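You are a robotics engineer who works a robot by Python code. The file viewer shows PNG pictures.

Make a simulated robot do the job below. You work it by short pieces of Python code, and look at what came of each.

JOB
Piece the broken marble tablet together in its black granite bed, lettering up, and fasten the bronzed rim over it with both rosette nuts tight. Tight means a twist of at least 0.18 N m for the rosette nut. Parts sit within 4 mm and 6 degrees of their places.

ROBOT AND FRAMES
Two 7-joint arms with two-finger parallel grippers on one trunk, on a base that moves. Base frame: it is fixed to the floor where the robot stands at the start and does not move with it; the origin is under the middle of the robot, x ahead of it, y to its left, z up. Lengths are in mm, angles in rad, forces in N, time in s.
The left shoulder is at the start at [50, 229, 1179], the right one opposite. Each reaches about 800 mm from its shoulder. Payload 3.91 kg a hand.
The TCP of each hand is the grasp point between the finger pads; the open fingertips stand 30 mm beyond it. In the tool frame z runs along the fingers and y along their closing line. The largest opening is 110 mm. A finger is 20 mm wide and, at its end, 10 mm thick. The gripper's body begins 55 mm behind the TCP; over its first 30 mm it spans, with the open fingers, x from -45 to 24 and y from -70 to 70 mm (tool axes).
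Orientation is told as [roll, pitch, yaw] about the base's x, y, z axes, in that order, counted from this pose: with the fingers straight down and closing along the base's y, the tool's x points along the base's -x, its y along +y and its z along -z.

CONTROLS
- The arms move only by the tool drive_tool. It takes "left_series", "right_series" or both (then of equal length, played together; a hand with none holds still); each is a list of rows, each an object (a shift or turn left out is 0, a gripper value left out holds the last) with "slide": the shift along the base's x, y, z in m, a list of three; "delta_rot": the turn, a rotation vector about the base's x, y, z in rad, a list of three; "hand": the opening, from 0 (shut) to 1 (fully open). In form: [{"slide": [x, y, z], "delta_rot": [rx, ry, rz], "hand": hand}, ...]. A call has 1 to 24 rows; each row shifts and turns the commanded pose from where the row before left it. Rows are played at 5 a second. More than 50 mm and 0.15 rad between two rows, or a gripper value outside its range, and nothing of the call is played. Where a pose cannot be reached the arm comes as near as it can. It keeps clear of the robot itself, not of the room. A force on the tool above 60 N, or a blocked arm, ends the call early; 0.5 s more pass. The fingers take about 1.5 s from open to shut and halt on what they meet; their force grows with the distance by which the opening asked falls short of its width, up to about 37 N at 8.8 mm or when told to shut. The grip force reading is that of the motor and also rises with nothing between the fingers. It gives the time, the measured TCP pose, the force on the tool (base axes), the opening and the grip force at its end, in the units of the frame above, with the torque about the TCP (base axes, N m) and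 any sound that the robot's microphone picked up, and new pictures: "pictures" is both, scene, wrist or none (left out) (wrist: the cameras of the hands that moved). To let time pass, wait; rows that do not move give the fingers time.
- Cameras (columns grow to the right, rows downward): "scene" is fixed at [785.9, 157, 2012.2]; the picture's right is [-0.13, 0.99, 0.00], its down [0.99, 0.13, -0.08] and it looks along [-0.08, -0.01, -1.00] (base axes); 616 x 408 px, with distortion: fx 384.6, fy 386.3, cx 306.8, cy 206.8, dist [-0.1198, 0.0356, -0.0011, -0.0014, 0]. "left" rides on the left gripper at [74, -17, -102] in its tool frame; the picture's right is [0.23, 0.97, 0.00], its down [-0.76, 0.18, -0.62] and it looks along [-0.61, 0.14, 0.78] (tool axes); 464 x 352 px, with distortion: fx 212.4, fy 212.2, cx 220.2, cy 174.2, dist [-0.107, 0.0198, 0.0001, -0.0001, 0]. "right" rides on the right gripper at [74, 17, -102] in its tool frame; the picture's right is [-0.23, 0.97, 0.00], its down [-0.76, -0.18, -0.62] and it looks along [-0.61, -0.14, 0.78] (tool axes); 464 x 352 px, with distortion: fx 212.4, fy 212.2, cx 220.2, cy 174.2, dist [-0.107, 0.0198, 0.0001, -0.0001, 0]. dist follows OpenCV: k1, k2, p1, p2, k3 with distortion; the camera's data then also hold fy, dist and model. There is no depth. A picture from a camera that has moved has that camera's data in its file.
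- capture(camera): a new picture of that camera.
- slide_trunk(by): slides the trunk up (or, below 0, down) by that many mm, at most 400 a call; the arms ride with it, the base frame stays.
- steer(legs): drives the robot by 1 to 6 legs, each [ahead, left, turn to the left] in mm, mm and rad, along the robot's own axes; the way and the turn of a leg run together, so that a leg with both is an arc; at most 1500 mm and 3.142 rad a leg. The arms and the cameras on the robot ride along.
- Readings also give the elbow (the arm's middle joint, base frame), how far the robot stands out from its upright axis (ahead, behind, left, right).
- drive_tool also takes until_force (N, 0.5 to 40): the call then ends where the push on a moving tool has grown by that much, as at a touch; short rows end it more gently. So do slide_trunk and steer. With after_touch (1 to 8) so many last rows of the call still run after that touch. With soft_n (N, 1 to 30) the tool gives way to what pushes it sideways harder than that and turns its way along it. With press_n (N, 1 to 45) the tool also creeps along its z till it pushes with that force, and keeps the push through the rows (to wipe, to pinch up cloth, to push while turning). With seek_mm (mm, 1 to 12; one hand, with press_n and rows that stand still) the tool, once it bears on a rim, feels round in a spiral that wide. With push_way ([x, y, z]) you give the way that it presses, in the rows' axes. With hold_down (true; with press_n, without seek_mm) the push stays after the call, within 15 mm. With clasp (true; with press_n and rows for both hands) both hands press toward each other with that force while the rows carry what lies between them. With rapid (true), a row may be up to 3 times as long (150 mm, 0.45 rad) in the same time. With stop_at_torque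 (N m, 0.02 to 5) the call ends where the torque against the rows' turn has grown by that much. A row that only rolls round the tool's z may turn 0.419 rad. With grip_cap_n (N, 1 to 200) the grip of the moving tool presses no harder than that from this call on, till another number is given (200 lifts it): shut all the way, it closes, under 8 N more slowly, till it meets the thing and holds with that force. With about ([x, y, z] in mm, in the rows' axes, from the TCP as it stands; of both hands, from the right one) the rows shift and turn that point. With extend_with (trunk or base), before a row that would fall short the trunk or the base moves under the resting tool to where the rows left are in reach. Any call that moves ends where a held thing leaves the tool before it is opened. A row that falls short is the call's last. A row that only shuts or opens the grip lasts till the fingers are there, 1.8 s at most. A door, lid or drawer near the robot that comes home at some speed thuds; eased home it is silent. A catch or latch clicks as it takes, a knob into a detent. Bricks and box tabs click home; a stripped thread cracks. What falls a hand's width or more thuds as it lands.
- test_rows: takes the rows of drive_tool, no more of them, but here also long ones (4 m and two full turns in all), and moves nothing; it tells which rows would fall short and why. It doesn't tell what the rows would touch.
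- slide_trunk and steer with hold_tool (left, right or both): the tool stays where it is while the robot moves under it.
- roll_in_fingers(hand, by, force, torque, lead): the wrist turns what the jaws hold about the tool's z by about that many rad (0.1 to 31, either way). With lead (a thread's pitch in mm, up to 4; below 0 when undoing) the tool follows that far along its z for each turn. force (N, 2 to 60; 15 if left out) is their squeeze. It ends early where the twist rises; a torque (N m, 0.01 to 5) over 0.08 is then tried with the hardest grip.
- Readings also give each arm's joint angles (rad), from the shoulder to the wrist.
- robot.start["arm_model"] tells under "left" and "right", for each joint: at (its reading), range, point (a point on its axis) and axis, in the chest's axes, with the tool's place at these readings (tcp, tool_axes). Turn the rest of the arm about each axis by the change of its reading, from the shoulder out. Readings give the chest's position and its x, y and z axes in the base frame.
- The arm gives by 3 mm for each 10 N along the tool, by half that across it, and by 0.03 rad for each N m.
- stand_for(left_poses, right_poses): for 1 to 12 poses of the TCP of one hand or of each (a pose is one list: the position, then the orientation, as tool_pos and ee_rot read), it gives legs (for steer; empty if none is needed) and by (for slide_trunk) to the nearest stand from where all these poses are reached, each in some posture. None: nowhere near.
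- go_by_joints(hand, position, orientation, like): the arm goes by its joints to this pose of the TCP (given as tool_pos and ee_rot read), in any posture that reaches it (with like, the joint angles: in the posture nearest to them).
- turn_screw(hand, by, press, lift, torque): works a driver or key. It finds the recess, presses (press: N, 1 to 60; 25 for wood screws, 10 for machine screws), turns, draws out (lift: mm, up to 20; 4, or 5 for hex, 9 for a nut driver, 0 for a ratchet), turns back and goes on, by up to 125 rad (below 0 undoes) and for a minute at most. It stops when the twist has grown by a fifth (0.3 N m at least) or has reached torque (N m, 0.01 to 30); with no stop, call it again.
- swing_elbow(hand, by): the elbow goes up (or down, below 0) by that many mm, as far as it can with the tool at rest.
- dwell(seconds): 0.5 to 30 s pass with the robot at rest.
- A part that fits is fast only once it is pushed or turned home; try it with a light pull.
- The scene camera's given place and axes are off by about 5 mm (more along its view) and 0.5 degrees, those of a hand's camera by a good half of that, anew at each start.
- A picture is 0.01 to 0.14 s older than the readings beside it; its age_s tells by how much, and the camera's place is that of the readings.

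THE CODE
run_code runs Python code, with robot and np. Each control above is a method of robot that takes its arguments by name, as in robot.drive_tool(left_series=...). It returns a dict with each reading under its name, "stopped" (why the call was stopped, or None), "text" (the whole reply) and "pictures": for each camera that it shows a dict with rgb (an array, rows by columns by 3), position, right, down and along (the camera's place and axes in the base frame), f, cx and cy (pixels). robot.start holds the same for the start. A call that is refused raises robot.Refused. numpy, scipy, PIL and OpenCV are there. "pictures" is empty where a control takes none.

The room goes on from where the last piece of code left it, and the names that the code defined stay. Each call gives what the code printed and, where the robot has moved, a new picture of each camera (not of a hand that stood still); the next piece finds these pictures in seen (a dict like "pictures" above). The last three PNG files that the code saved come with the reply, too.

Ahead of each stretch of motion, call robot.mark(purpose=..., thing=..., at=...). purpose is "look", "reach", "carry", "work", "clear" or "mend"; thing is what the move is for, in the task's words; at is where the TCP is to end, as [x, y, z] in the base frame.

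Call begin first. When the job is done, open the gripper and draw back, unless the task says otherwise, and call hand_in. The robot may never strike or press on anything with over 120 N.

Request:
begin()

```text
The code runs in /workdir/runs/start0.
t: 0.0
left_tool_pos: [507.3, 303.5, 1044.1]
left_ee_rot: [0.0, 0.0, 0.003]
left_contact_force: [-0.5, 0.3, -0.1]
left_ft_torque: [-0.02, -0.01, 0.02]
left_grip_width: 110.1
left_grasp_force: 0.0
left_joint angles: [1.824, 0.902, -1.766, 1.534, -1.415, 1.581, -2.524]
left_elbow: [254.9, 460.4, 1227.5]
right_tool_pos: [407.2, -86.5, 1133.6]
right_ee_rot: [0.0, 0.001, 0.0]
right_contact_force: [0.8, -0.9, -0.1]
right_ft_torque: [0.01, 0.0, -0.01]
right_grip_width: 110.2
right_grasp_force: 0.0
right_joint angles: [1.691, 0.487, -1.25, 1.798, -1.372, 1.911, -1.78]
right_elbow: [330.5, -358.8, 1223.3]
trunk travel left (down, up): [-399.0, 104.0]
robot x, y, heading: [-2.8, -1.5, -0.007]
stands out: [555.0, 295.0, 526.0, 421.0]
chest position: [1.2, 0.5, 1179.3]
chest axes: [[1.0, 0.0, 0.0], [0.0, 1.0, 0.0], [0.0, 0.0, 1.0]]
at 0 s; pictures: scene, right, left
```

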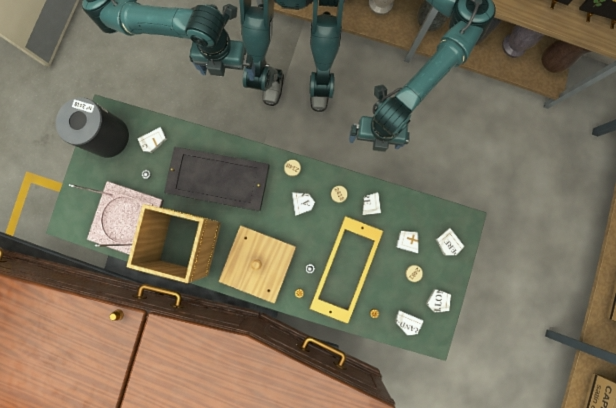

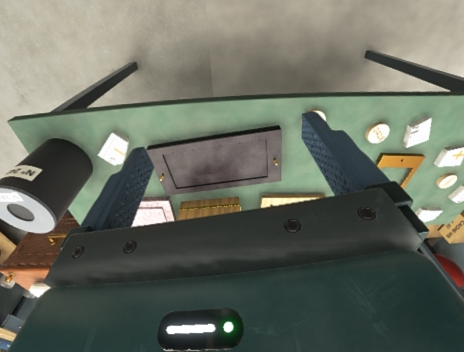

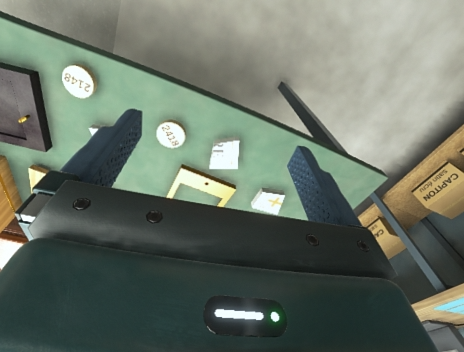

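```python
import cv2, json
from PIL import Image
print(robot.start.keys())
S=robot.start['pictures']
for k,v in S.items():
    print(k,{a:(b if a!='rgb' else b.shape) for a,b in v.items()})
def up(img,box,s,name):
    x0,y0,x1,y1=box
    im=Image.fromarray(img[y0:y1,x0:x1]).resize(((x1-x0)*s,(y1-y0)*s),Image.LANCZOS); im.save(name)
up(S['scene']['rgb'],(30,80,500,370),3,'a.png')
up(S['scene']['rgb'],(270,150,490,360),6,'b.png')
up(S['scene']['rgb'],(110,110,330,260),6,'c.png')
print(robot.start['arm_model'])
```

```text
dict_keys(['stopped', 'text', 't', 'left_tool_pos', 'left_ee_rot', 'left_contact_force', 'left_ft_torque', 'left_grip_width', 'left_grasp_force', 'left_joint angles', 'left_elbow', 'right_tool_pos', 'right_ee_rot', 'right_contact_force', 'right_ft_torque', 'right_grip_width', 'right_grasp_force', 'right_joint angles', 'right_elbow', 'trunk travel left (down, up)', 'robot x, y, heading', 'stands out', 'chest position', 'chest axes', 'pictures', 'arm_model'])
scene {'position': array([ 785.9,  157. , 2012.2]), 'right': array([-0.1291,  0.9916,  0.    ]), 'down': array([ 0.9884,  0.1287, -0.0804]), 'along': array([-0.0797, -0.0104, -0.9968]), 'f': 384.6, 'cx': 306.8, 'cy': 206.8, 'fy': 386.3, 'dist': array([-0.1198,  0.0356, -0.0011, -0.0014,  0.    ]), 'model': 'radial', 'age_s': 0.081, 'rgb': (408, 616, 3)}
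right {'position': array([ 334.5,  -70.9, 1236.3]), 'right': array([ 0.2278,  0.9737, -0.0016]), 'down': array([ 0.7617, -0.1771,  0.6232]), 'along': array([ 0.6066, -0.1431, -0.7821]), 'f': 212.4, 'cx': 220.2, 'cy': 174.2, 'fy': 212.2, 'dist': array([-1.07e-01,  1.98e-02,  1.00e-04, -1.00e-04,  0.00e+00]), 'model': 'radial', 'age_s': 0.045, 'rgb': (352, 464, 3)}
left {'position': array([ 434.5,  285.4, 1147.4]), 'right': array([-0.2282,  0.9736, -0.0015]), 'down': array([0.7608, 0.1793, 0.6237]), 'along': array([ 0.6074,  0.1412, -0.7817]), 'f': 212.4, 'cx': 220.2, 'cy': 174.2, 'fy': 212.2, 'dist': array([-1.07e-01,  1.98e-02,  1.00e-04, -1.00e-04,  0.00e+00]), 'model': 'radial', 'age_s': 0.019, 'rgb': (352, 464, 3)}
{'left': {'at': [1.82387, 0.90303, -1.76558, 1.53467, -1.41546, 1.58179, -2.52305], 'range': [[-1.15192, 2.96706], [-0.40143, 2.56563], [-2.56563, 2.56563], [0.03491, 2.51327], [-2.86234, 2.86234], [-2.00713, 2.00713], [-3.00197, 3.00197]], 'point': [[50.0, 164.6, 0.0], [50.0, 229.0, 0.0], [105.8, 302.0, 14.4], [251.7, 460.3, 48.2], [341.4, 420.8, 52.3], [507.8, 302.7, 54.6], [507.8, 302.7, -0.4]], 'axis': [[0.0, -1.0, 0.0], [-0.2504, 0.0, 0.9681], [-0.5995, -0.7852, -0.155], [0.0986, 0.1198, -0.9879], [-0.8154, 0.5788, -0.0111], [0.5789, 0.8154, 0.0001], [-0.0001, 0.0, 1.0]], 'slides': [False, False, False, False, False, False, False], 'tcp': [507.8, 302.7, -135.4], 'tool_axes': [[-1.0, -0.0012, -0.0001], [-0.0012, 1.0, 0.0], [0.0001, 0.0, -1.0]]}, 'right': {'at': [1.69105, 0.48695, -1.24983, 1.79751, -1.37235, 1.91061, -1.77954], 'range': [[-1.15192, 2.96706], [-0.40143, 2.56563], [-2.56563, 2.56563], [0.03491, 2.51327], [-2.86234, 2.86234], [-2.00713, 2.00713], [-3.00197, 3.00197]], 'point': [[50.0, -164.6, 0.0], [50.0, -229.0, 0.0], [131.6, -272.5, 9.9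], [330.0, -357.3, 40.2], [367.7, -274.1, 75.9], [407.6, -86.0, 143.9], [407.6, -86.0, 88.9]], 'axis': [[0.0, -1.0, 0.0], [0.12, 0.0, -0.9928], [0.8773, -0.468, 0.1061], [-0.2605, -0.2788, 0.9243], [0.1954, 0.9223, 0.3333], [-0.9783, 0.2072, 0.0], [0.0, 0.0, -1.0]], 'slides': [False, False, False, False, False, False, False], 'tcp': [407.6, -85.9, -46.1], 'tool_axes': [[-1.0, 0.0001, 0.0], [0.0001, 1.0, 0.0], [0.0, 0.0, -1.0]]}}
at 0 s; pictures: a.png, b.png, c.png
```

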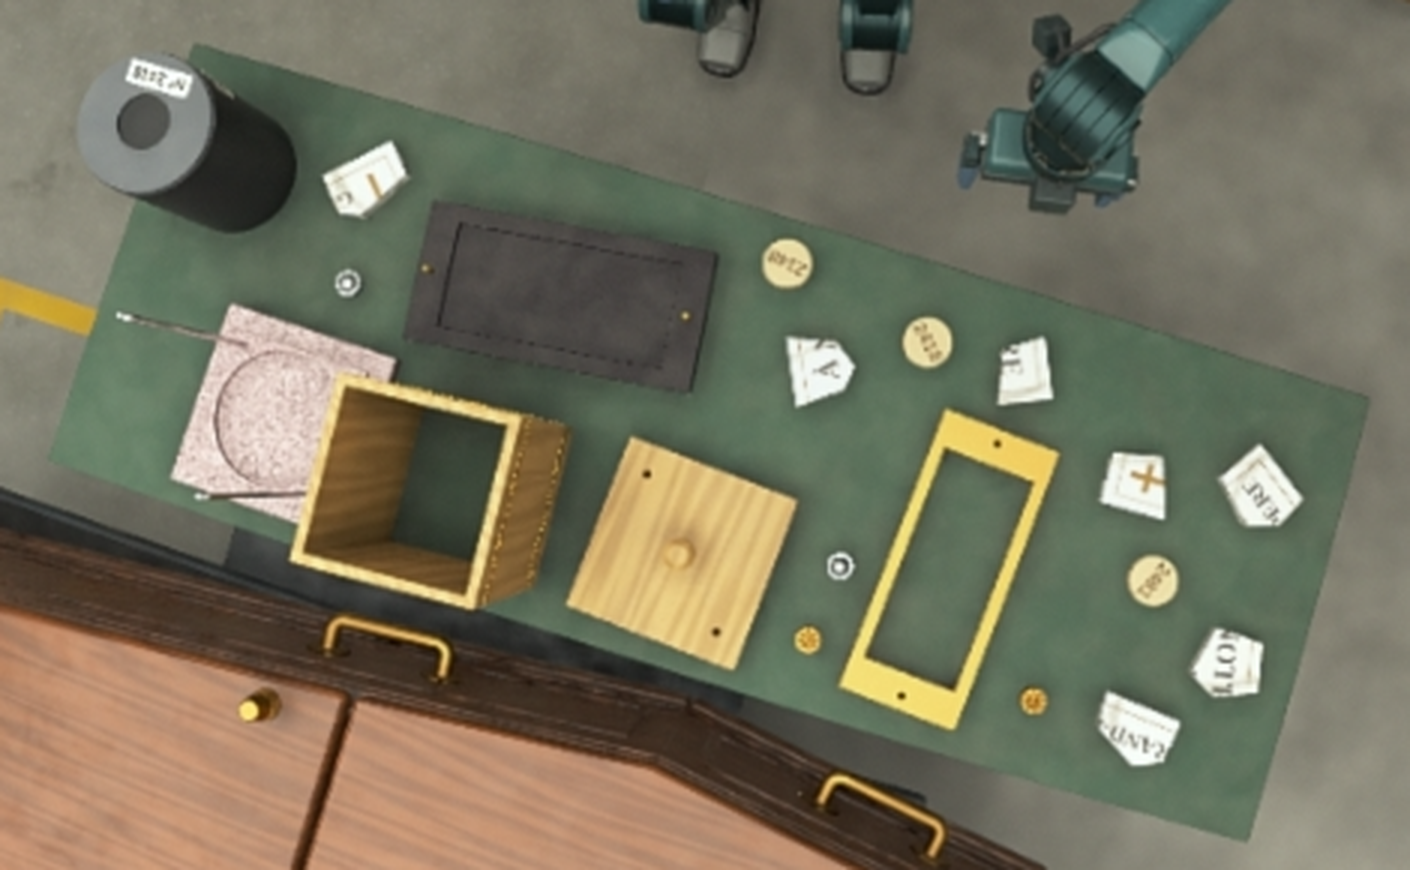

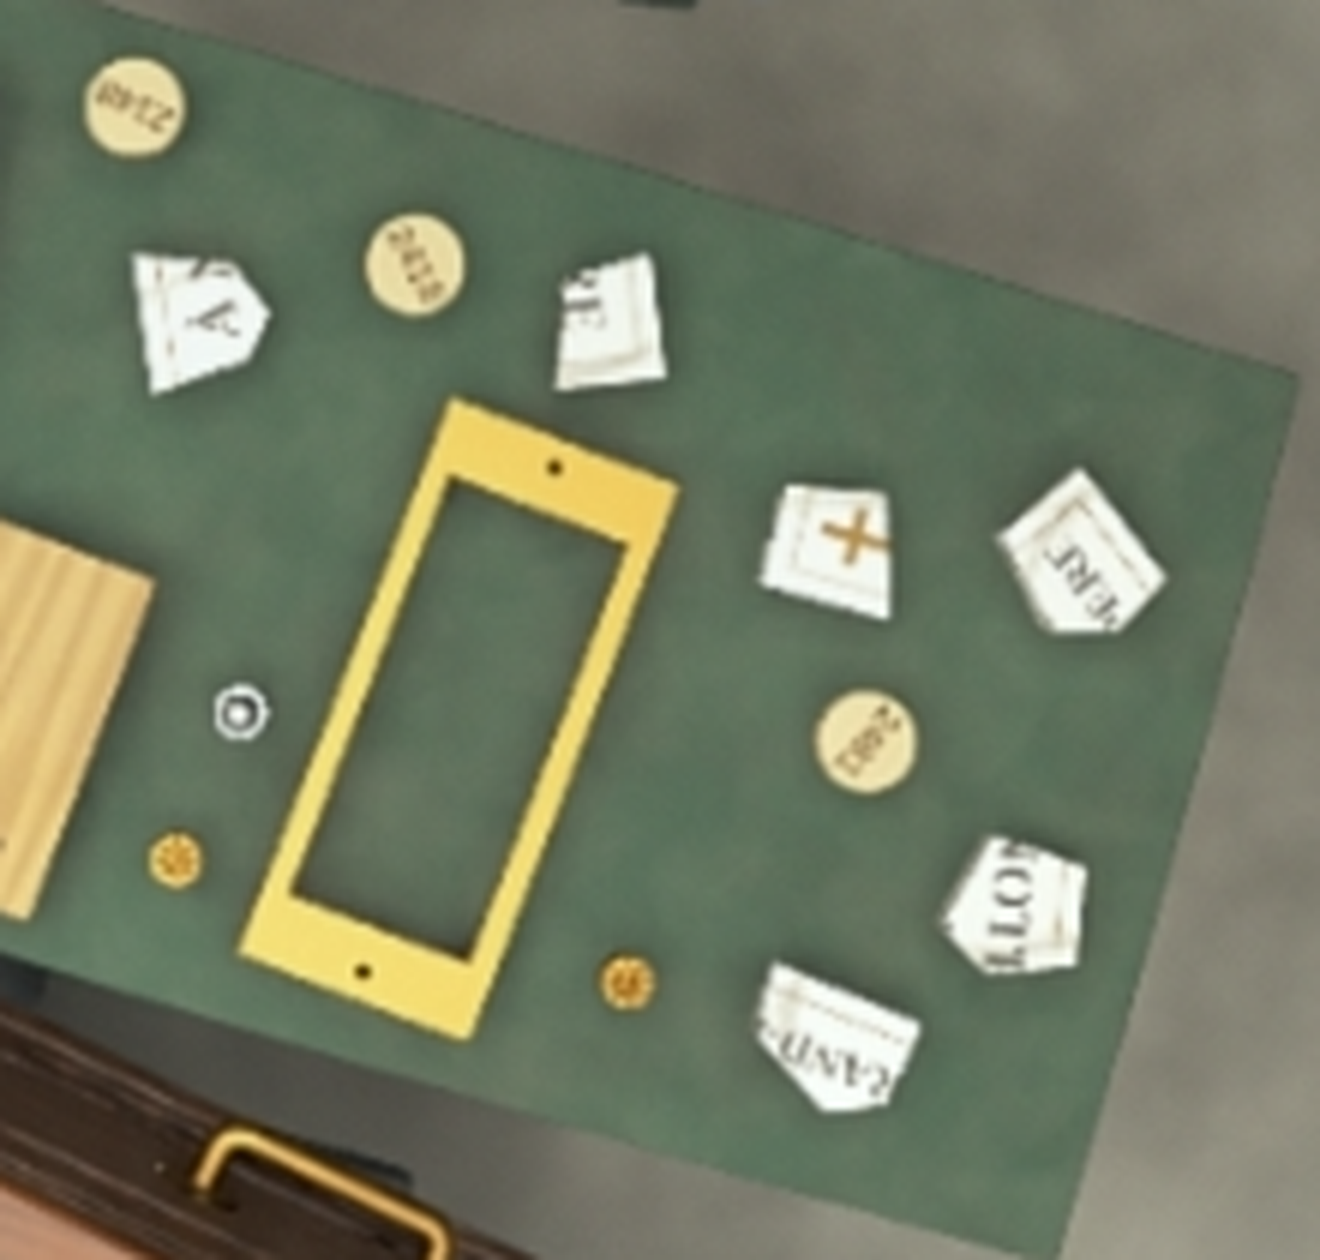

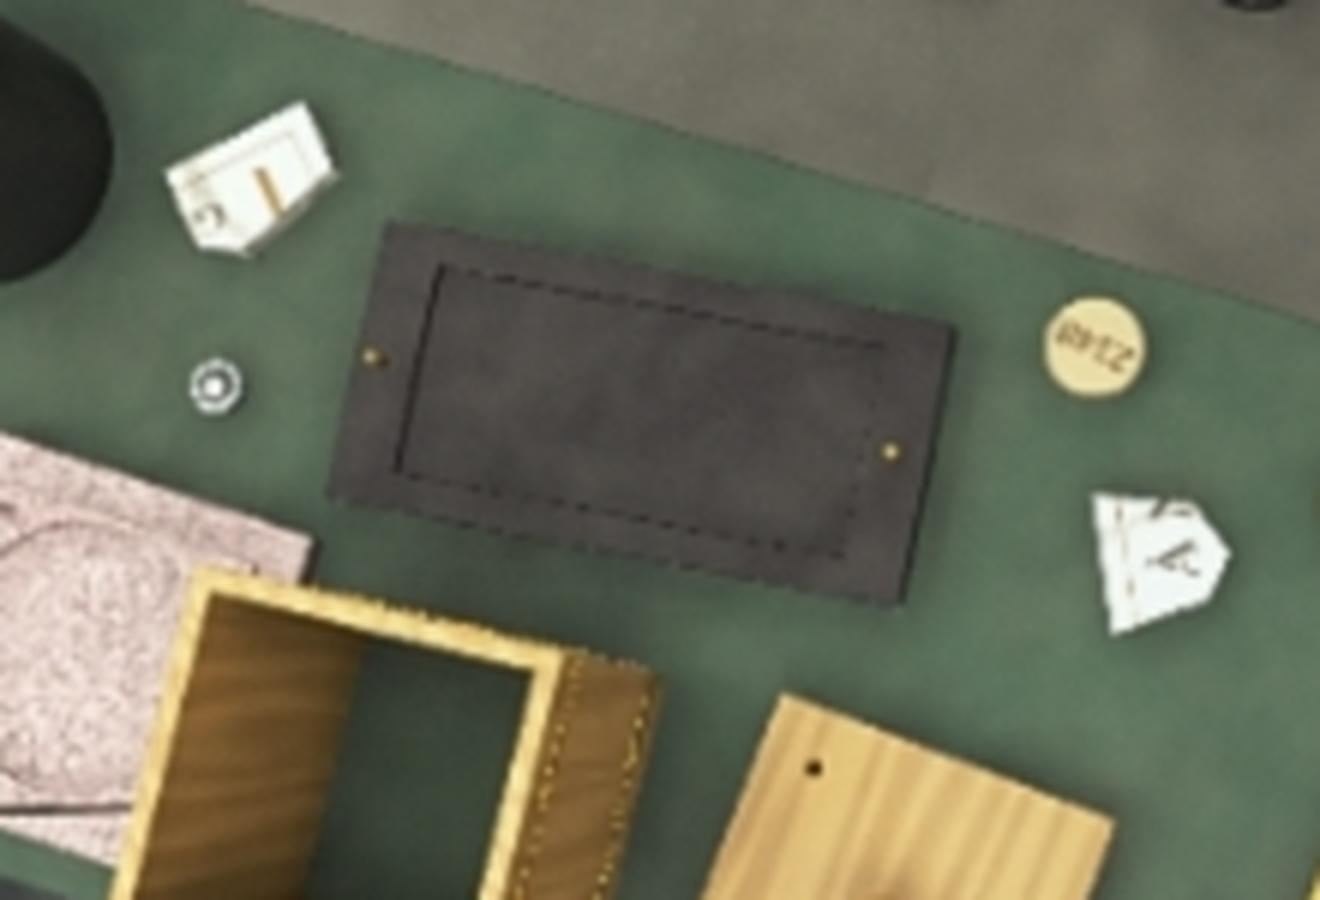

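```python
up(S['left']['rgb'],(0,20,400,250),4,'a.png')
up(S['right']['rgb'],(80,90,464,240),4,'b.png')
def Kof(c): return np.array([[c['f'],0,c['cx']],[0,c.get('fy',c['f']),c['cy']],[0,0,1.]])
def Rof(c): return np.array([c['right'],c['down'],c['along']],float)
def ray(c,uv):
    uv=np.array(uv,float).reshape(-1,1,2)
    n=cv2.undistortPointsIter(uv,Kof(c),np.array(c['dist'],float),None,None,(cv2.TERM_CRITERIA_COUNT|cv2.TERM_CRITERIA_EPS,100,1e-9)).reshape(-1,2)
    d=np.c_[n,np.ones(len(n))]@Rof(c)
    return d/np.linalg.norm(d,axis=1)[:,None]
def onz(c,uv,z):
    d=ray(c,uv); p=np.array(c['position'],float)
    return p+d*((z-p[2])/d[:,2])[:,None]
def proj(c,P):
    P=np.array(P,float).reshape(-1,3)
    q=(P-c['position'])@Rof(c).T
    x=q[:,0]/q[:,2]; y=q[:,1]/q[:,2]
    k1,k2,p1,p2,k3=c['dist']; r2=x*x+y*y
    g=1+k1*r2+k2*r2*r2+k3*r2**3
    xd=x*g+2*p1*x*y+p2*(r2+2*x*x); yd=y*g+p1*(r2+2*y*y)+2*p2*x*y
    o=np.c_[c['f']*xd+c['cx'],c.get('fy',c['f'])*yd+c['cy']]
    o[q[:,2]<=1]=-1e4
    return o
def tri(obs):
    A=np.zeros((3,3));b=np.zeros(3)
    for c,uv in obs:
        d=ray(c,uv)[0];M=np.eye(3)-np.outer(d,d);A+=M;b+=M@c['position']
    P=np.linalg.solve(A,b)
    return P,[np.round(proj(c,P)[0]-uv,2) for c,uv in obs]
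```

```text
at 0 s; pictures: a.png, b.png
```

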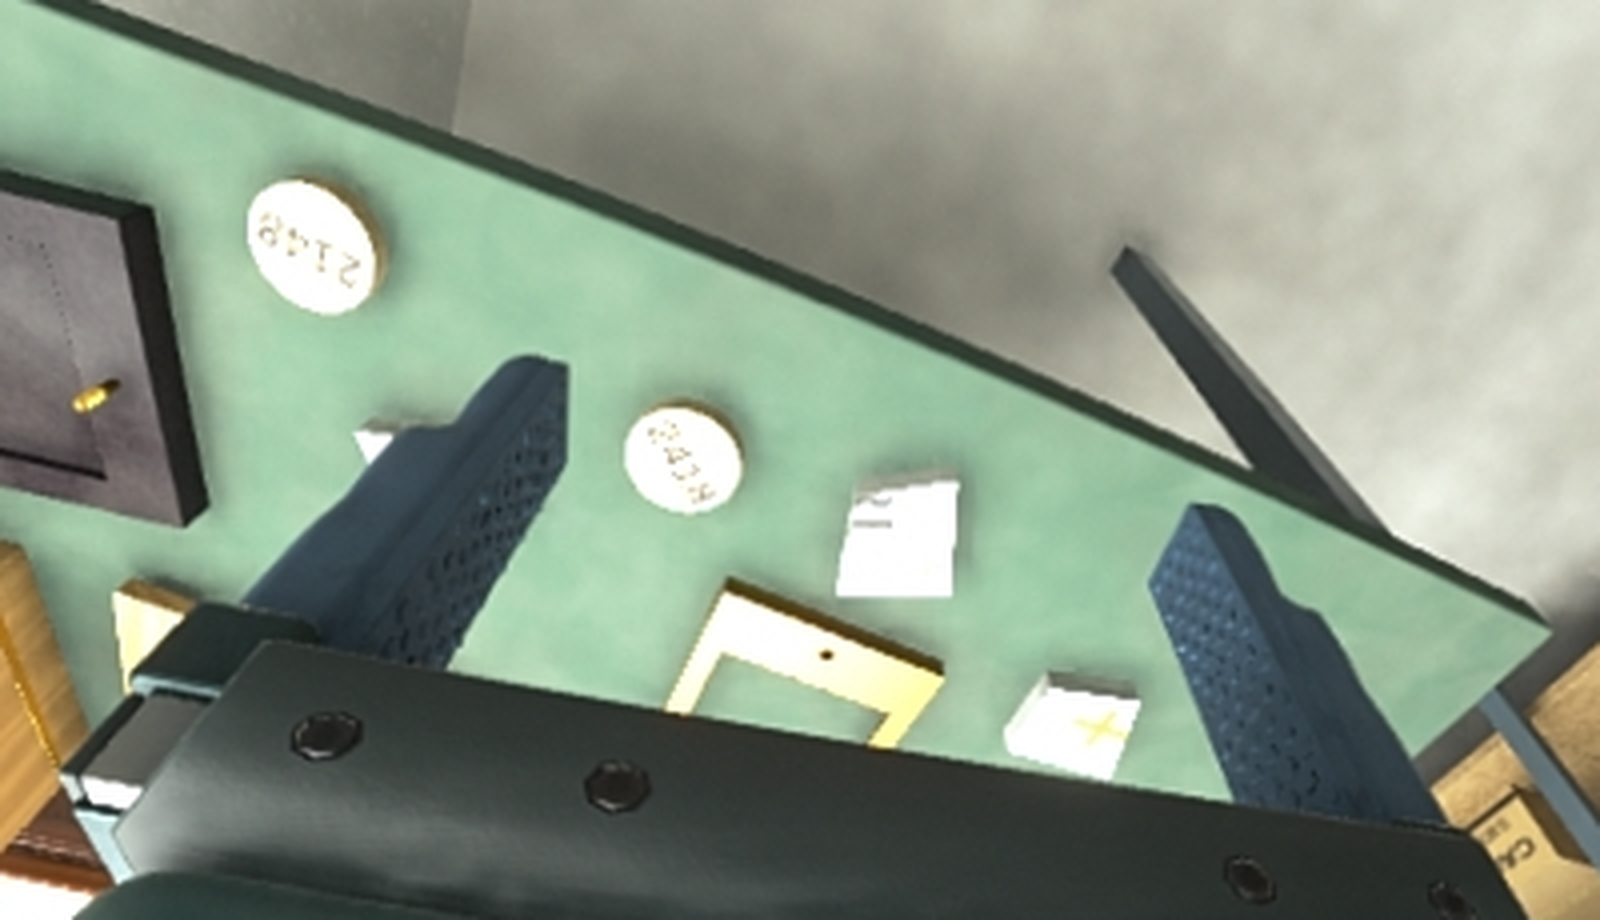

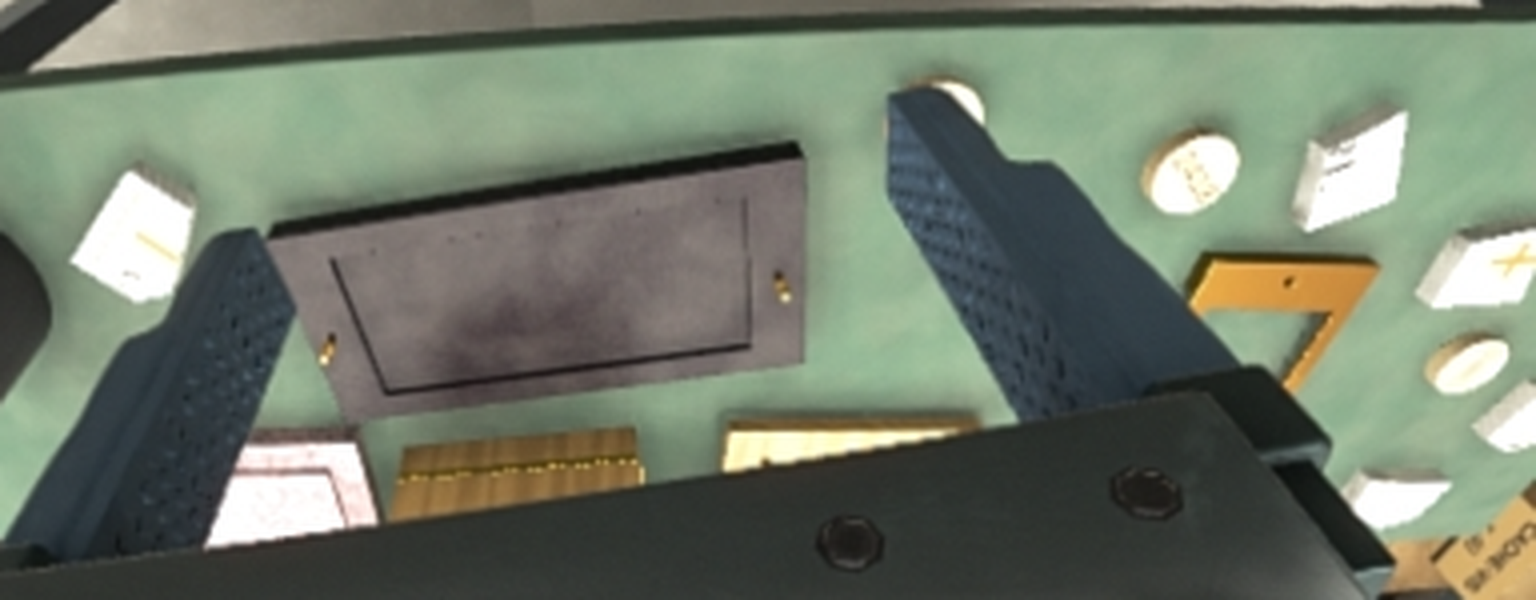

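```python
def U(box0,s): return lambda x,y: np.array([box0[0]+(x+.5)/s-.5, box0[1]+(y+.5)/s-.5])
sa=U((30,80),3); sb=U((270,150),6); sc=U((110,110),6); la=U((0,20),4); rb=U((80,90),4)
Sc,L0,R0=S['scene'],S['left'],S['right']
pts={
'rimhole':[(Sc,sb(555,467)),(L0,la(826,655)),(R0,rb(1290,282))],
'rimc1':[(Sc,sb(453,398)),(L0,la(725,590)),(R0,rb(1211,263))],
'rimc2':[(Sc,sb(681,487)),(L0,la(944,678)),(R0,rb(1379,265))],
'tabcorner':[(Sc,sb(1297,377)),(L0,la(1551,631))],
'2418':[(Sc,sb(415,265)),(L0,la(683,459)),(R0,rb(1195,175))],
'2148':[(Sc,sb(135,106)),(L0,la(312,247))],
'bedc1':[(Sc,sc(950,326)),(L0,la(119,221)),(R0,rb(804,157))],
'bedc2':[(Sc,sc(899,604)),(L0,la(184,527)),(R0,rb(803,362))],
'bedc3':[(Sc,sc(386,222)),(R0,rb(269,239))],
'bedc4':[(Sc,sc(328,497)),(R0,rb(348,423))],
'stud1':[(Sc,sc(890,452)),(L0,la(83,403)),(R0,rb(784,296))],
'stud2':[(Sc,sc(370,355)),(R0,rb(325,359))],
'RE c':[(Sc,sb(666,378)),(L0,la(951,595)),(R0,rb(1397,194))],
'RE c2':[(Sc,sb(556,389)),(L0,la(837,595)),(R0,rb(1309,231))],
}
for k,o in pts.items():
    P,r=tri(o); print(k,P.round(1),r)
    if len(o)==3: print('   hands only',tri(o[1:])[0].round(1))
```

```text
rimhole [729.2 325.3 809.1] [array([ 0.25, -0.65]), array([0.87, 0.45]), array([-1.29,  0.55])]
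   hands only [722.4 322.5 815.6]
rimc1 [701.1 267.3 806.9] [array([ 0. , -0.4]), array([0.58, 0.72]), array([-0.7 ,  0.01])]
   hands only [697.5 266.1 810.5]
rimc2 [732.1 391.6 806.1] [array([-0.22, -0.38]), array([ 1.11, -0.  ]), array([-0.82,  0.64])]
   hands only [726.  387.3 812.2]
tabcorner [630.8 727.  792.9] [array([ 0.17, -0.14]), array([-0.38,  0.04])]
2418 [632.7 240.3 806.5] [array([ 0.45, -0.89]), array([0.79, 1.16]), array([-1.54,  0.46])]
   hands only [627.5 239.4 812.5]
2148 [569.   80.1 802.6] [array([-0.42, -0.51]), array([1.14, 0.96])]
bedc1 [568.7   7.  814.2] [array([ 0.69, -0.88]), array([1.21, 1.47]), array([-1.38,  0.6 ])]
   hands only [565.1   9.3 818.8]
bedc2 [717.3  -1.3 814.9] [array([ 0.01, -0.85]), array([1.57, 0.87]), array([-0.76,  0.42])]
   hands only [711.8   0.  819.7]
bedc3 [ 552.9 -304.5  808.1] [array([0.5 , 0.22]), array([-0.67,  0.15])]
bedc4 [ 703.4 -311.9  812.1] [array([0.01, 0.01]), array([ 0.02, -0.01])]
stud1 [642.1 -13.2 837.2] [array([ 0.2 , -0.77]), array([1.3 , 1.55]), array([-0.86,  0.  ])]
   hands only [638.3 -11.7 841. ]
stud2 [ 628.6 -292.3  834.8] [array([0.14, 0.06]), array([-0.14,  0.04])]
RE c [674.8 378.6 808.7] [array([ 0.46, -0.86]), array([ 1.06, -0.03]), array([-1.86,  1.31])]
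   hands only [667.2 374.2 817.2]
RE c2 [687.7 322.4 811.4] [array([ 0.84, -0.97]), array([0.61, 0.64]), array([-2.04,  0.84])]
   hands only [680.1 320.1 819.2]
at 0 s; pictures: none, as the robot has not moved
```

```python
imgs=[robot.capture(camera='scene') for i in range(8)]
print(imgs[0].keys())
sc_avg=np.mean([i['pictures']['scene']['rgb'].astype(float) for i in imgs],0)
print(np.std([i['pictures']['scene']['rgb'].astype(float) for i in imgs],0).mean())
Sc=dict(Sc); Sc['rgb']=sc_avg.round().astype(np.uint8)
from PIL import ImageDraw
def ortho(c,xr,yr,z,s,grid=20,interp=cv2.INTER_CUBIC):
    # picture: x down, y right (like the scene camera)
    xs=np.arange(xr[0],xr[1],1/s); ys=np.arange(yr[0],yr[1],1/s)
    X,Y=np.meshgrid(xs,ys,indexing='ij')
    uv=proj(c,np.c_[X.ravel(),Y.ravel(),np.full(X.size,z)]).reshape(*X.shape,2).astype(np.float32)
    im=cv2.remap(c['rgb'],uv[...,0],uv[...,1],interp)
    if grid:
        I=Image.fromarray(im); d=ImageDraw.Draw(I)
        for x in np.arange(np.ceil(xr[0]/grid)*grid,xr[1],grid):
            d.text((0,(x-xr[0])*s),str(int(x)),fill=(255,0,0))
            for y in np.arange(np.ceil(yr[0]/grid)*grid,yr[1],grid):
                u,v=(y-yr[0])*s,(x-xr[0])*s
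                d.line((u-2,v,u+2,v),fill=(255,0,0)); d.line((u,v-2,u,v+2),fill=(255,0,0))
        for y in np.arange(np.ceil(yr[0]/grid)*grid,yr[1],grid): d.text(((y-yr[0])*s,0),str(int(y)),fill=(255,0,0))
        im=np.array(I)
    return im
def save(im,n): Image.fromarray(im).save(n)
save(ortho(Sc,(380,1200),(-760,760),812,1,50),'a.png')
cent={'G':sa(365,180),'A':sa(818,370),'RE':sa(1026,372),'X':sa(1135,485),'ERE':sa(1260,488),'OTT':sa(1230,663),'AND':sa(1138,730)}
cent={k:onz(Sc,v,812)[0] for k,v in cent.items()}
print(cent)
tiles=[ortho(Sc,(round(p[0])-55,round(p[0])+55),(round(p[1])-55,round(p[1])+55),812,4) for p in cent.values()]
tiles.append(tiles[0]*0)
save(np.vstack([np.hstack(tiles[:4]),np.hstack(tiles[4:])]),'b.png')
```

```text
dict_keys(['stopped', 'text', 'taken', 'pictures'])
0.6909546828126992
{'G': array([ 539.53866825, -383.45084824,  812.        ]), 'A': array([679.95194778, 129.06601028, 812.        ]), 'RE': array([653.87269383, 345.54488997, 812.        ]), 'X': array([756.39822116, 473.70156686, 812.        ]), 'ERE': array([743.14146891, 607.82912035, 812.        ]), 'OTT': array([928.23660184, 596.58459768, 812.        ]), 'AND': array([1007.94857225,  507.62717714,  812.        ])}
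at 0 s; pictures: a.png, b.png
```

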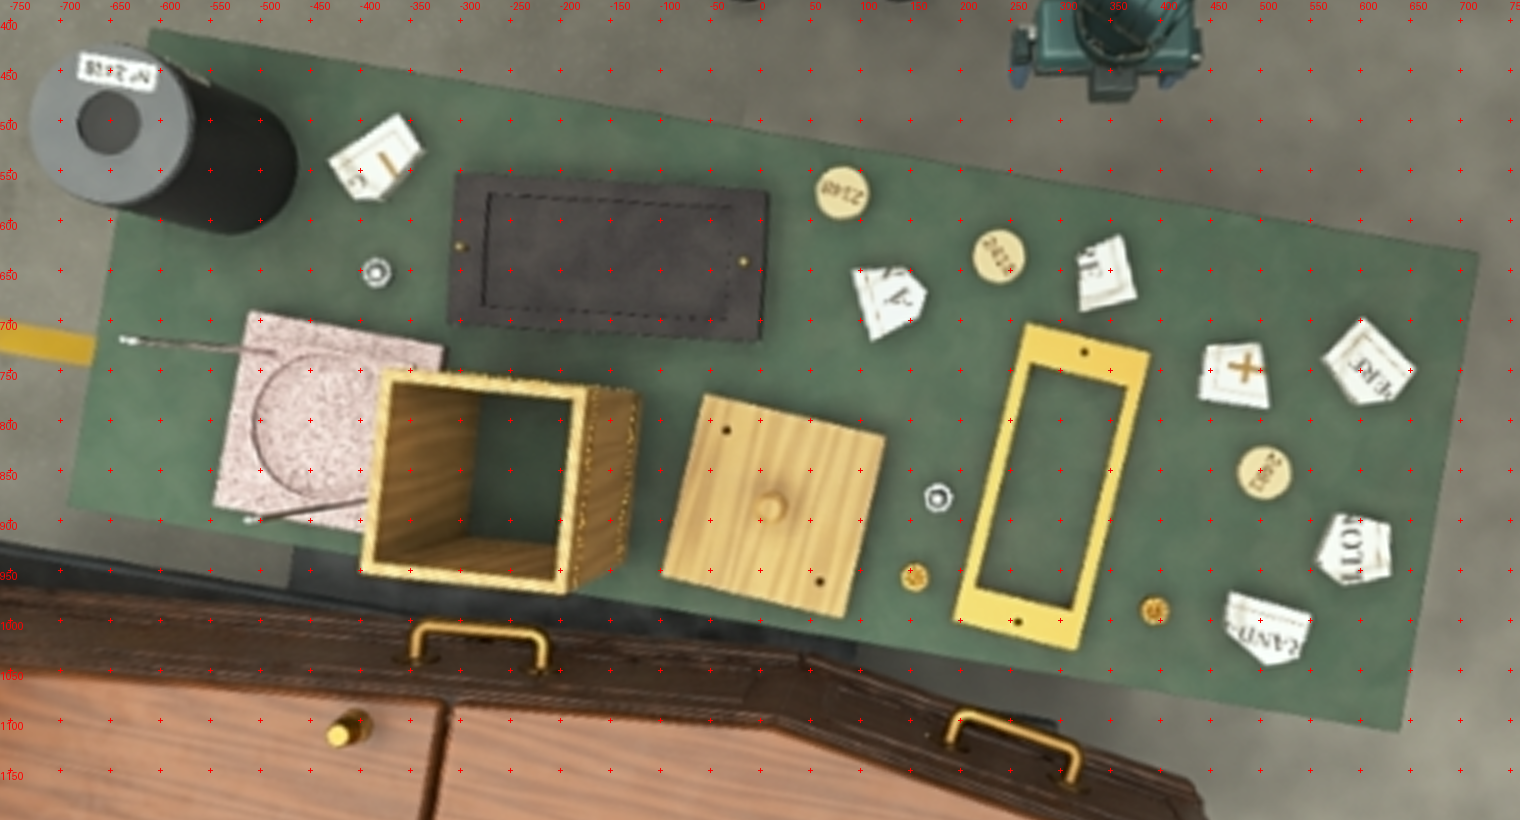

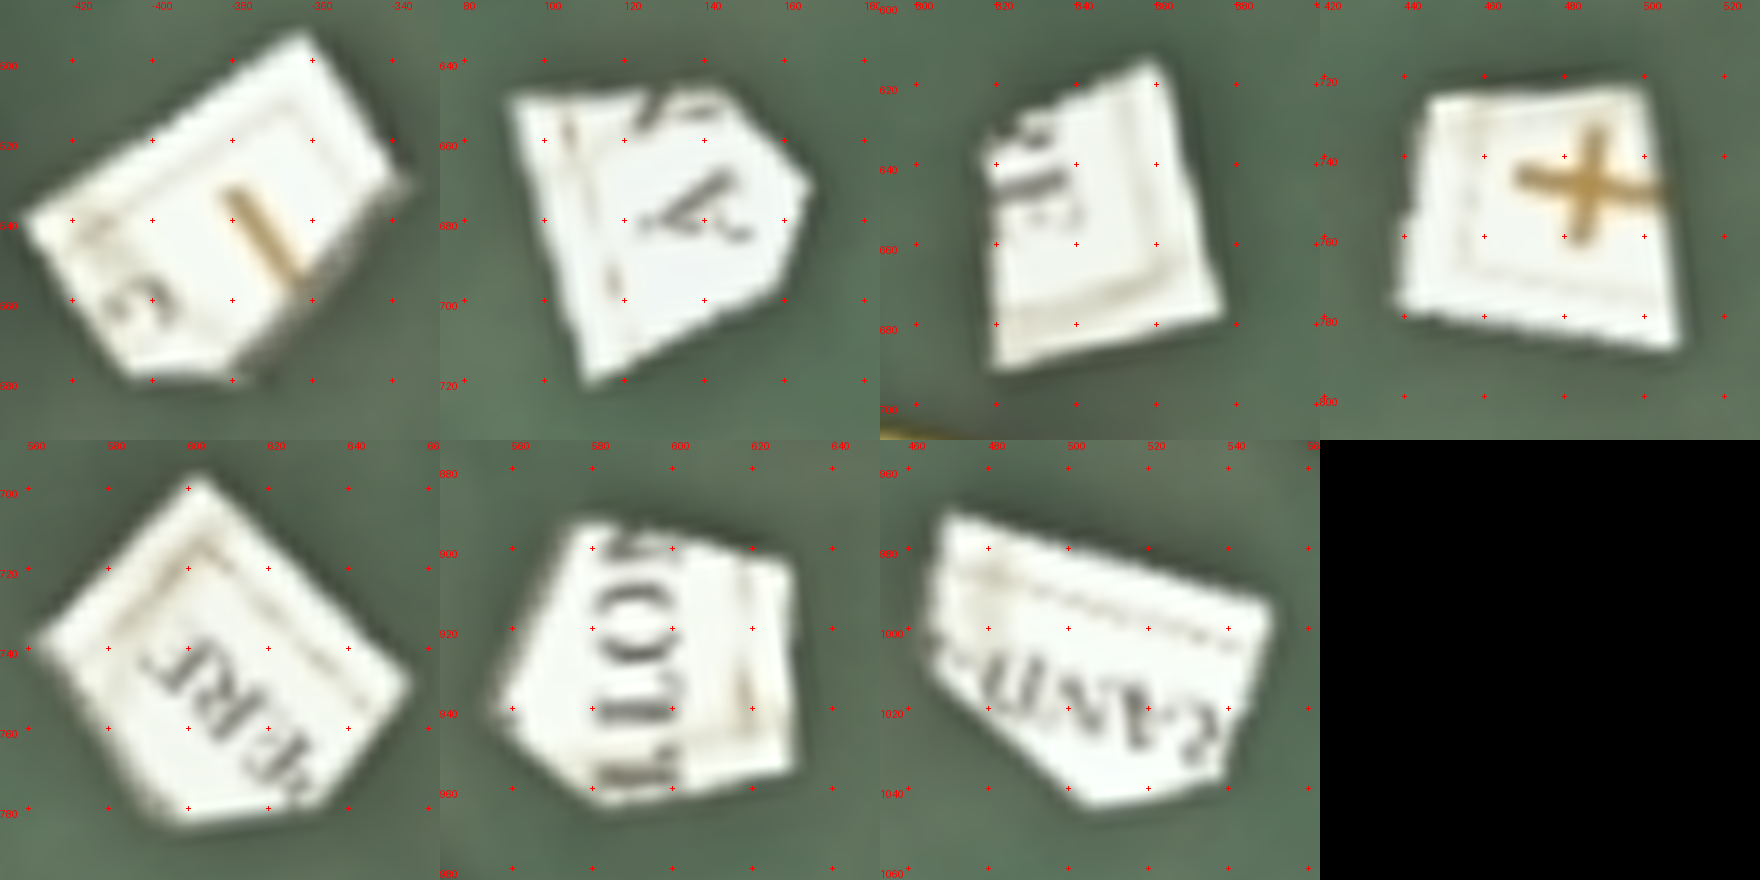

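```python
from scipy.optimize import least_squares
from scipy.ndimage import map_coordinates
from scipy.spatial.transform import Rotation as Rot
np.set_printoptions(suppress=True,precision=3,linewidth=160)
obs0={
'X':{'TL':(778,437.7),'T1':(725,446.5),'V1':(723,499.5),'L1':(788.5,509.5)},
'G':{'BL':(492,-362.3),'L1':(530,-338.5),'V1':(578,-382.5),'V2':(579.5,-406),'B1':(539,-433)},
'A':{'T1':(722,110.5),'T2':(648,90.5),'V3':(647,144),'V2':(671,167),'V1':(697,158)},
'AND':{'B1':(994,551),'V2':(1037,538),'V3':(1046,506),'V4':(1010,464),'B2':(970,469)},
'OTT':{'T2':(902,630),'T3':(956,631),'V5':(966,581),'V4':(943,557),'V3':(893,575)},
'ERE':{'B2':(749,656),'V4':(780,632),'V5':(785,595),'R1':(738,561),'BR':(696,602)},
'RE':{'T3':(613,360),'TR':(678,377),'R1':(692,319),'V5':(637,316)}}
poly={k:list(v) for k,v in obs0.items()}
# tablet frame: p = up (base +x when placed), q = left (base +y when placed)
def layout(t):
    W,H=t[0],t[1]
    return {'TL':(H/2,W/2),'TR':(H/2,-W/2),'BL':(-H/2,W/2),'BR':(-H/2,-W/2),'T1':(H/2,t[2]),'T2':(H/2,t[3]),'T3':(H/2,t[4]),
      'B1':(-H/2,t[5]),'B2':(-H/2,t[6]),'L1':(t[7],W/2),'R1':(t[8],-W/2),'V1':t[9:11],'V2':t[11:13],'V3':t[13:15],'V4':t[15:17],'V5':t[17:19]}
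t0=np.array([240,112,69,-5,-56,37,-46,-14,0, 6,60,-10,38,6,8,-18,-42,7,-66.])
def R2(a): return np.array([[np.cos(a),-np.sin(a)],[np.sin(a),np.cos(a)]])
def shape(t,k):
    L=layout(t); return np.array([L[n] for n in poly[k]],float)
def rigid(A,B):
    a,b=A.mean(0),B.mean(0); H=(A-a).T@(B-b); th=np.arctan2(H[0,1]-H[1,0],H[0,0]+H[1,1]); return np.r_[b-R2(th)@a,th]
def offs(P,d):
    n=len(P); d=np.broadcast_to(d,(n,)); N=normals(P); out=[]
    for i in range(n):
        A=np.array([N[i-1],N[i]]); out.append(P[i]+np.linalg.solve(A,[d[i-1],d[i]]))
    return np.array(out)
def normals(P):
    E=np.roll(P,-1,0)-P; N=np.c_[E[:,1],-E[:,0]]; N/=np.linalg.norm(N,axis=1)[:,None]
    if np.sum(N*(P-P.mean(0)))<0: N=-N
    return N
def place(P,pose): return P@R2(pose[2]).T+pose[:2]
names=list(obs0)
p0={k:rigid(shape(t0,k),np.array(list(obs0[k].values()),float)) for k in names}
def res(x):
    t=x[:19]; r=[]
    for i,k in enumerate(names):
        r.append((place(offs(shape(t,k),x[19]),x[20+3*i:23+3*i])-np.array(list(obs0[k].values()))).ravel())
    return np.concatenate(r)
s=least_squares(res,np.r_[t0,1,np.concatenate([p0[k] for k in names])])
T=s.x[:19]; pose={k:s.x[20+3*i:23+3*i] for i,k in enumerate(names)}
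print(T,s.x[19],np.std(s.fun))
def centroid(P):
    Q=np.roll(P,-1,0); c=P[:,0]*Q[:,1]-Q[:,0]*P[:,1]; return ((P+Q)*c[:,None]).sum(0)/(3*c.sum())
for k in names: print(k,np.degrees(pose[k][2]).round(1),centroid(shape(T,k)),place(centroid(shape(T,k)),pose[k]), np.degrees(np.arctan2(*normals(shape(T,k)).T[::-1])).round(0))
# render assembled
sc_=5; out=np.zeros((140*sc_,270*sc_,3),np.uint8)
pp,qq=np.meshgrid(70-np.arange(140*sc_)/sc_,135-np.arange(270*sc_)/sc_,indexing='ij')
for k in names:
    P=shape(T,k); m=np.zeros(out.shape[:2],np.uint8); px=np.c_[(135-P[:,1])*sc_,(70-P[:,0])*sc_].astype(np.int32); cv2.fillPoly(m,[px],1)
    W_=place(np.c_[pp.ravel(),qq.ravel()],pose[k]); uv=proj(Sc,np.c_[W_,np.full(len(W_),812)]).reshape(*pp.shape,2).astype(np.float32)
    im=cv2.remap(Sc['rgb'],uv[...,0],uv[...,1],cv2.INTER_CUBIC); out[m>0]=im[m>0]; cv2.polylines(out,[px],True,(255,0,0),1)
    c=centroid(P); cv2.circle(out,(int((135-c[1])*sc_),int((70-c[0])*sc_)),4,(0,0,255),-1)
save(out,'a.png')
save(ortho(Sc,(530,790),(-340,40),816,4),'b.png')
save(ortho(R0,(530,790),(-340,40),816,4),'c.png')
```

```text
[242.362 113.824  69.522  -4.316 -55.99   37.359 -46.768 -13.835  -0.707   4.094  58.559 -10.295  36.826   4.789   7.607 -17.236 -41.913   9.05  -65.963] 0.463228894749779 0.7436298309434961
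X -98.6 [24.712 93.744] [754.938 474.422] [   0.  -78. -164.   90.]
G 33.3 [-30.395  77.65 ] [ 539.191 -384.258] [ 90.  16. -34. -91. 180.]
A -74.8 [28.922 33.055] [678.124 127.591] [   0. -103. -153.  146.  102.]
AND -15.5 [-30.917  -1.953] [1007.738  506.02 ] [ 89.  27. -24. -83. 180.]
OTT 91.6 [ 23.3  -30.21] [930.044 595.968] [   0.  -78. -132.  156.   77.]
ERE -43.7 [-26.958 -83.292] [745.131 608.049] [ 97.  48. -10. -90. 180.]
RE 104.5 [ 31.261 -92.016] [655.734 343.939] [  0. -90. 170. 102.]
at 0 s; pictures: a.png, b.png, c.png
```

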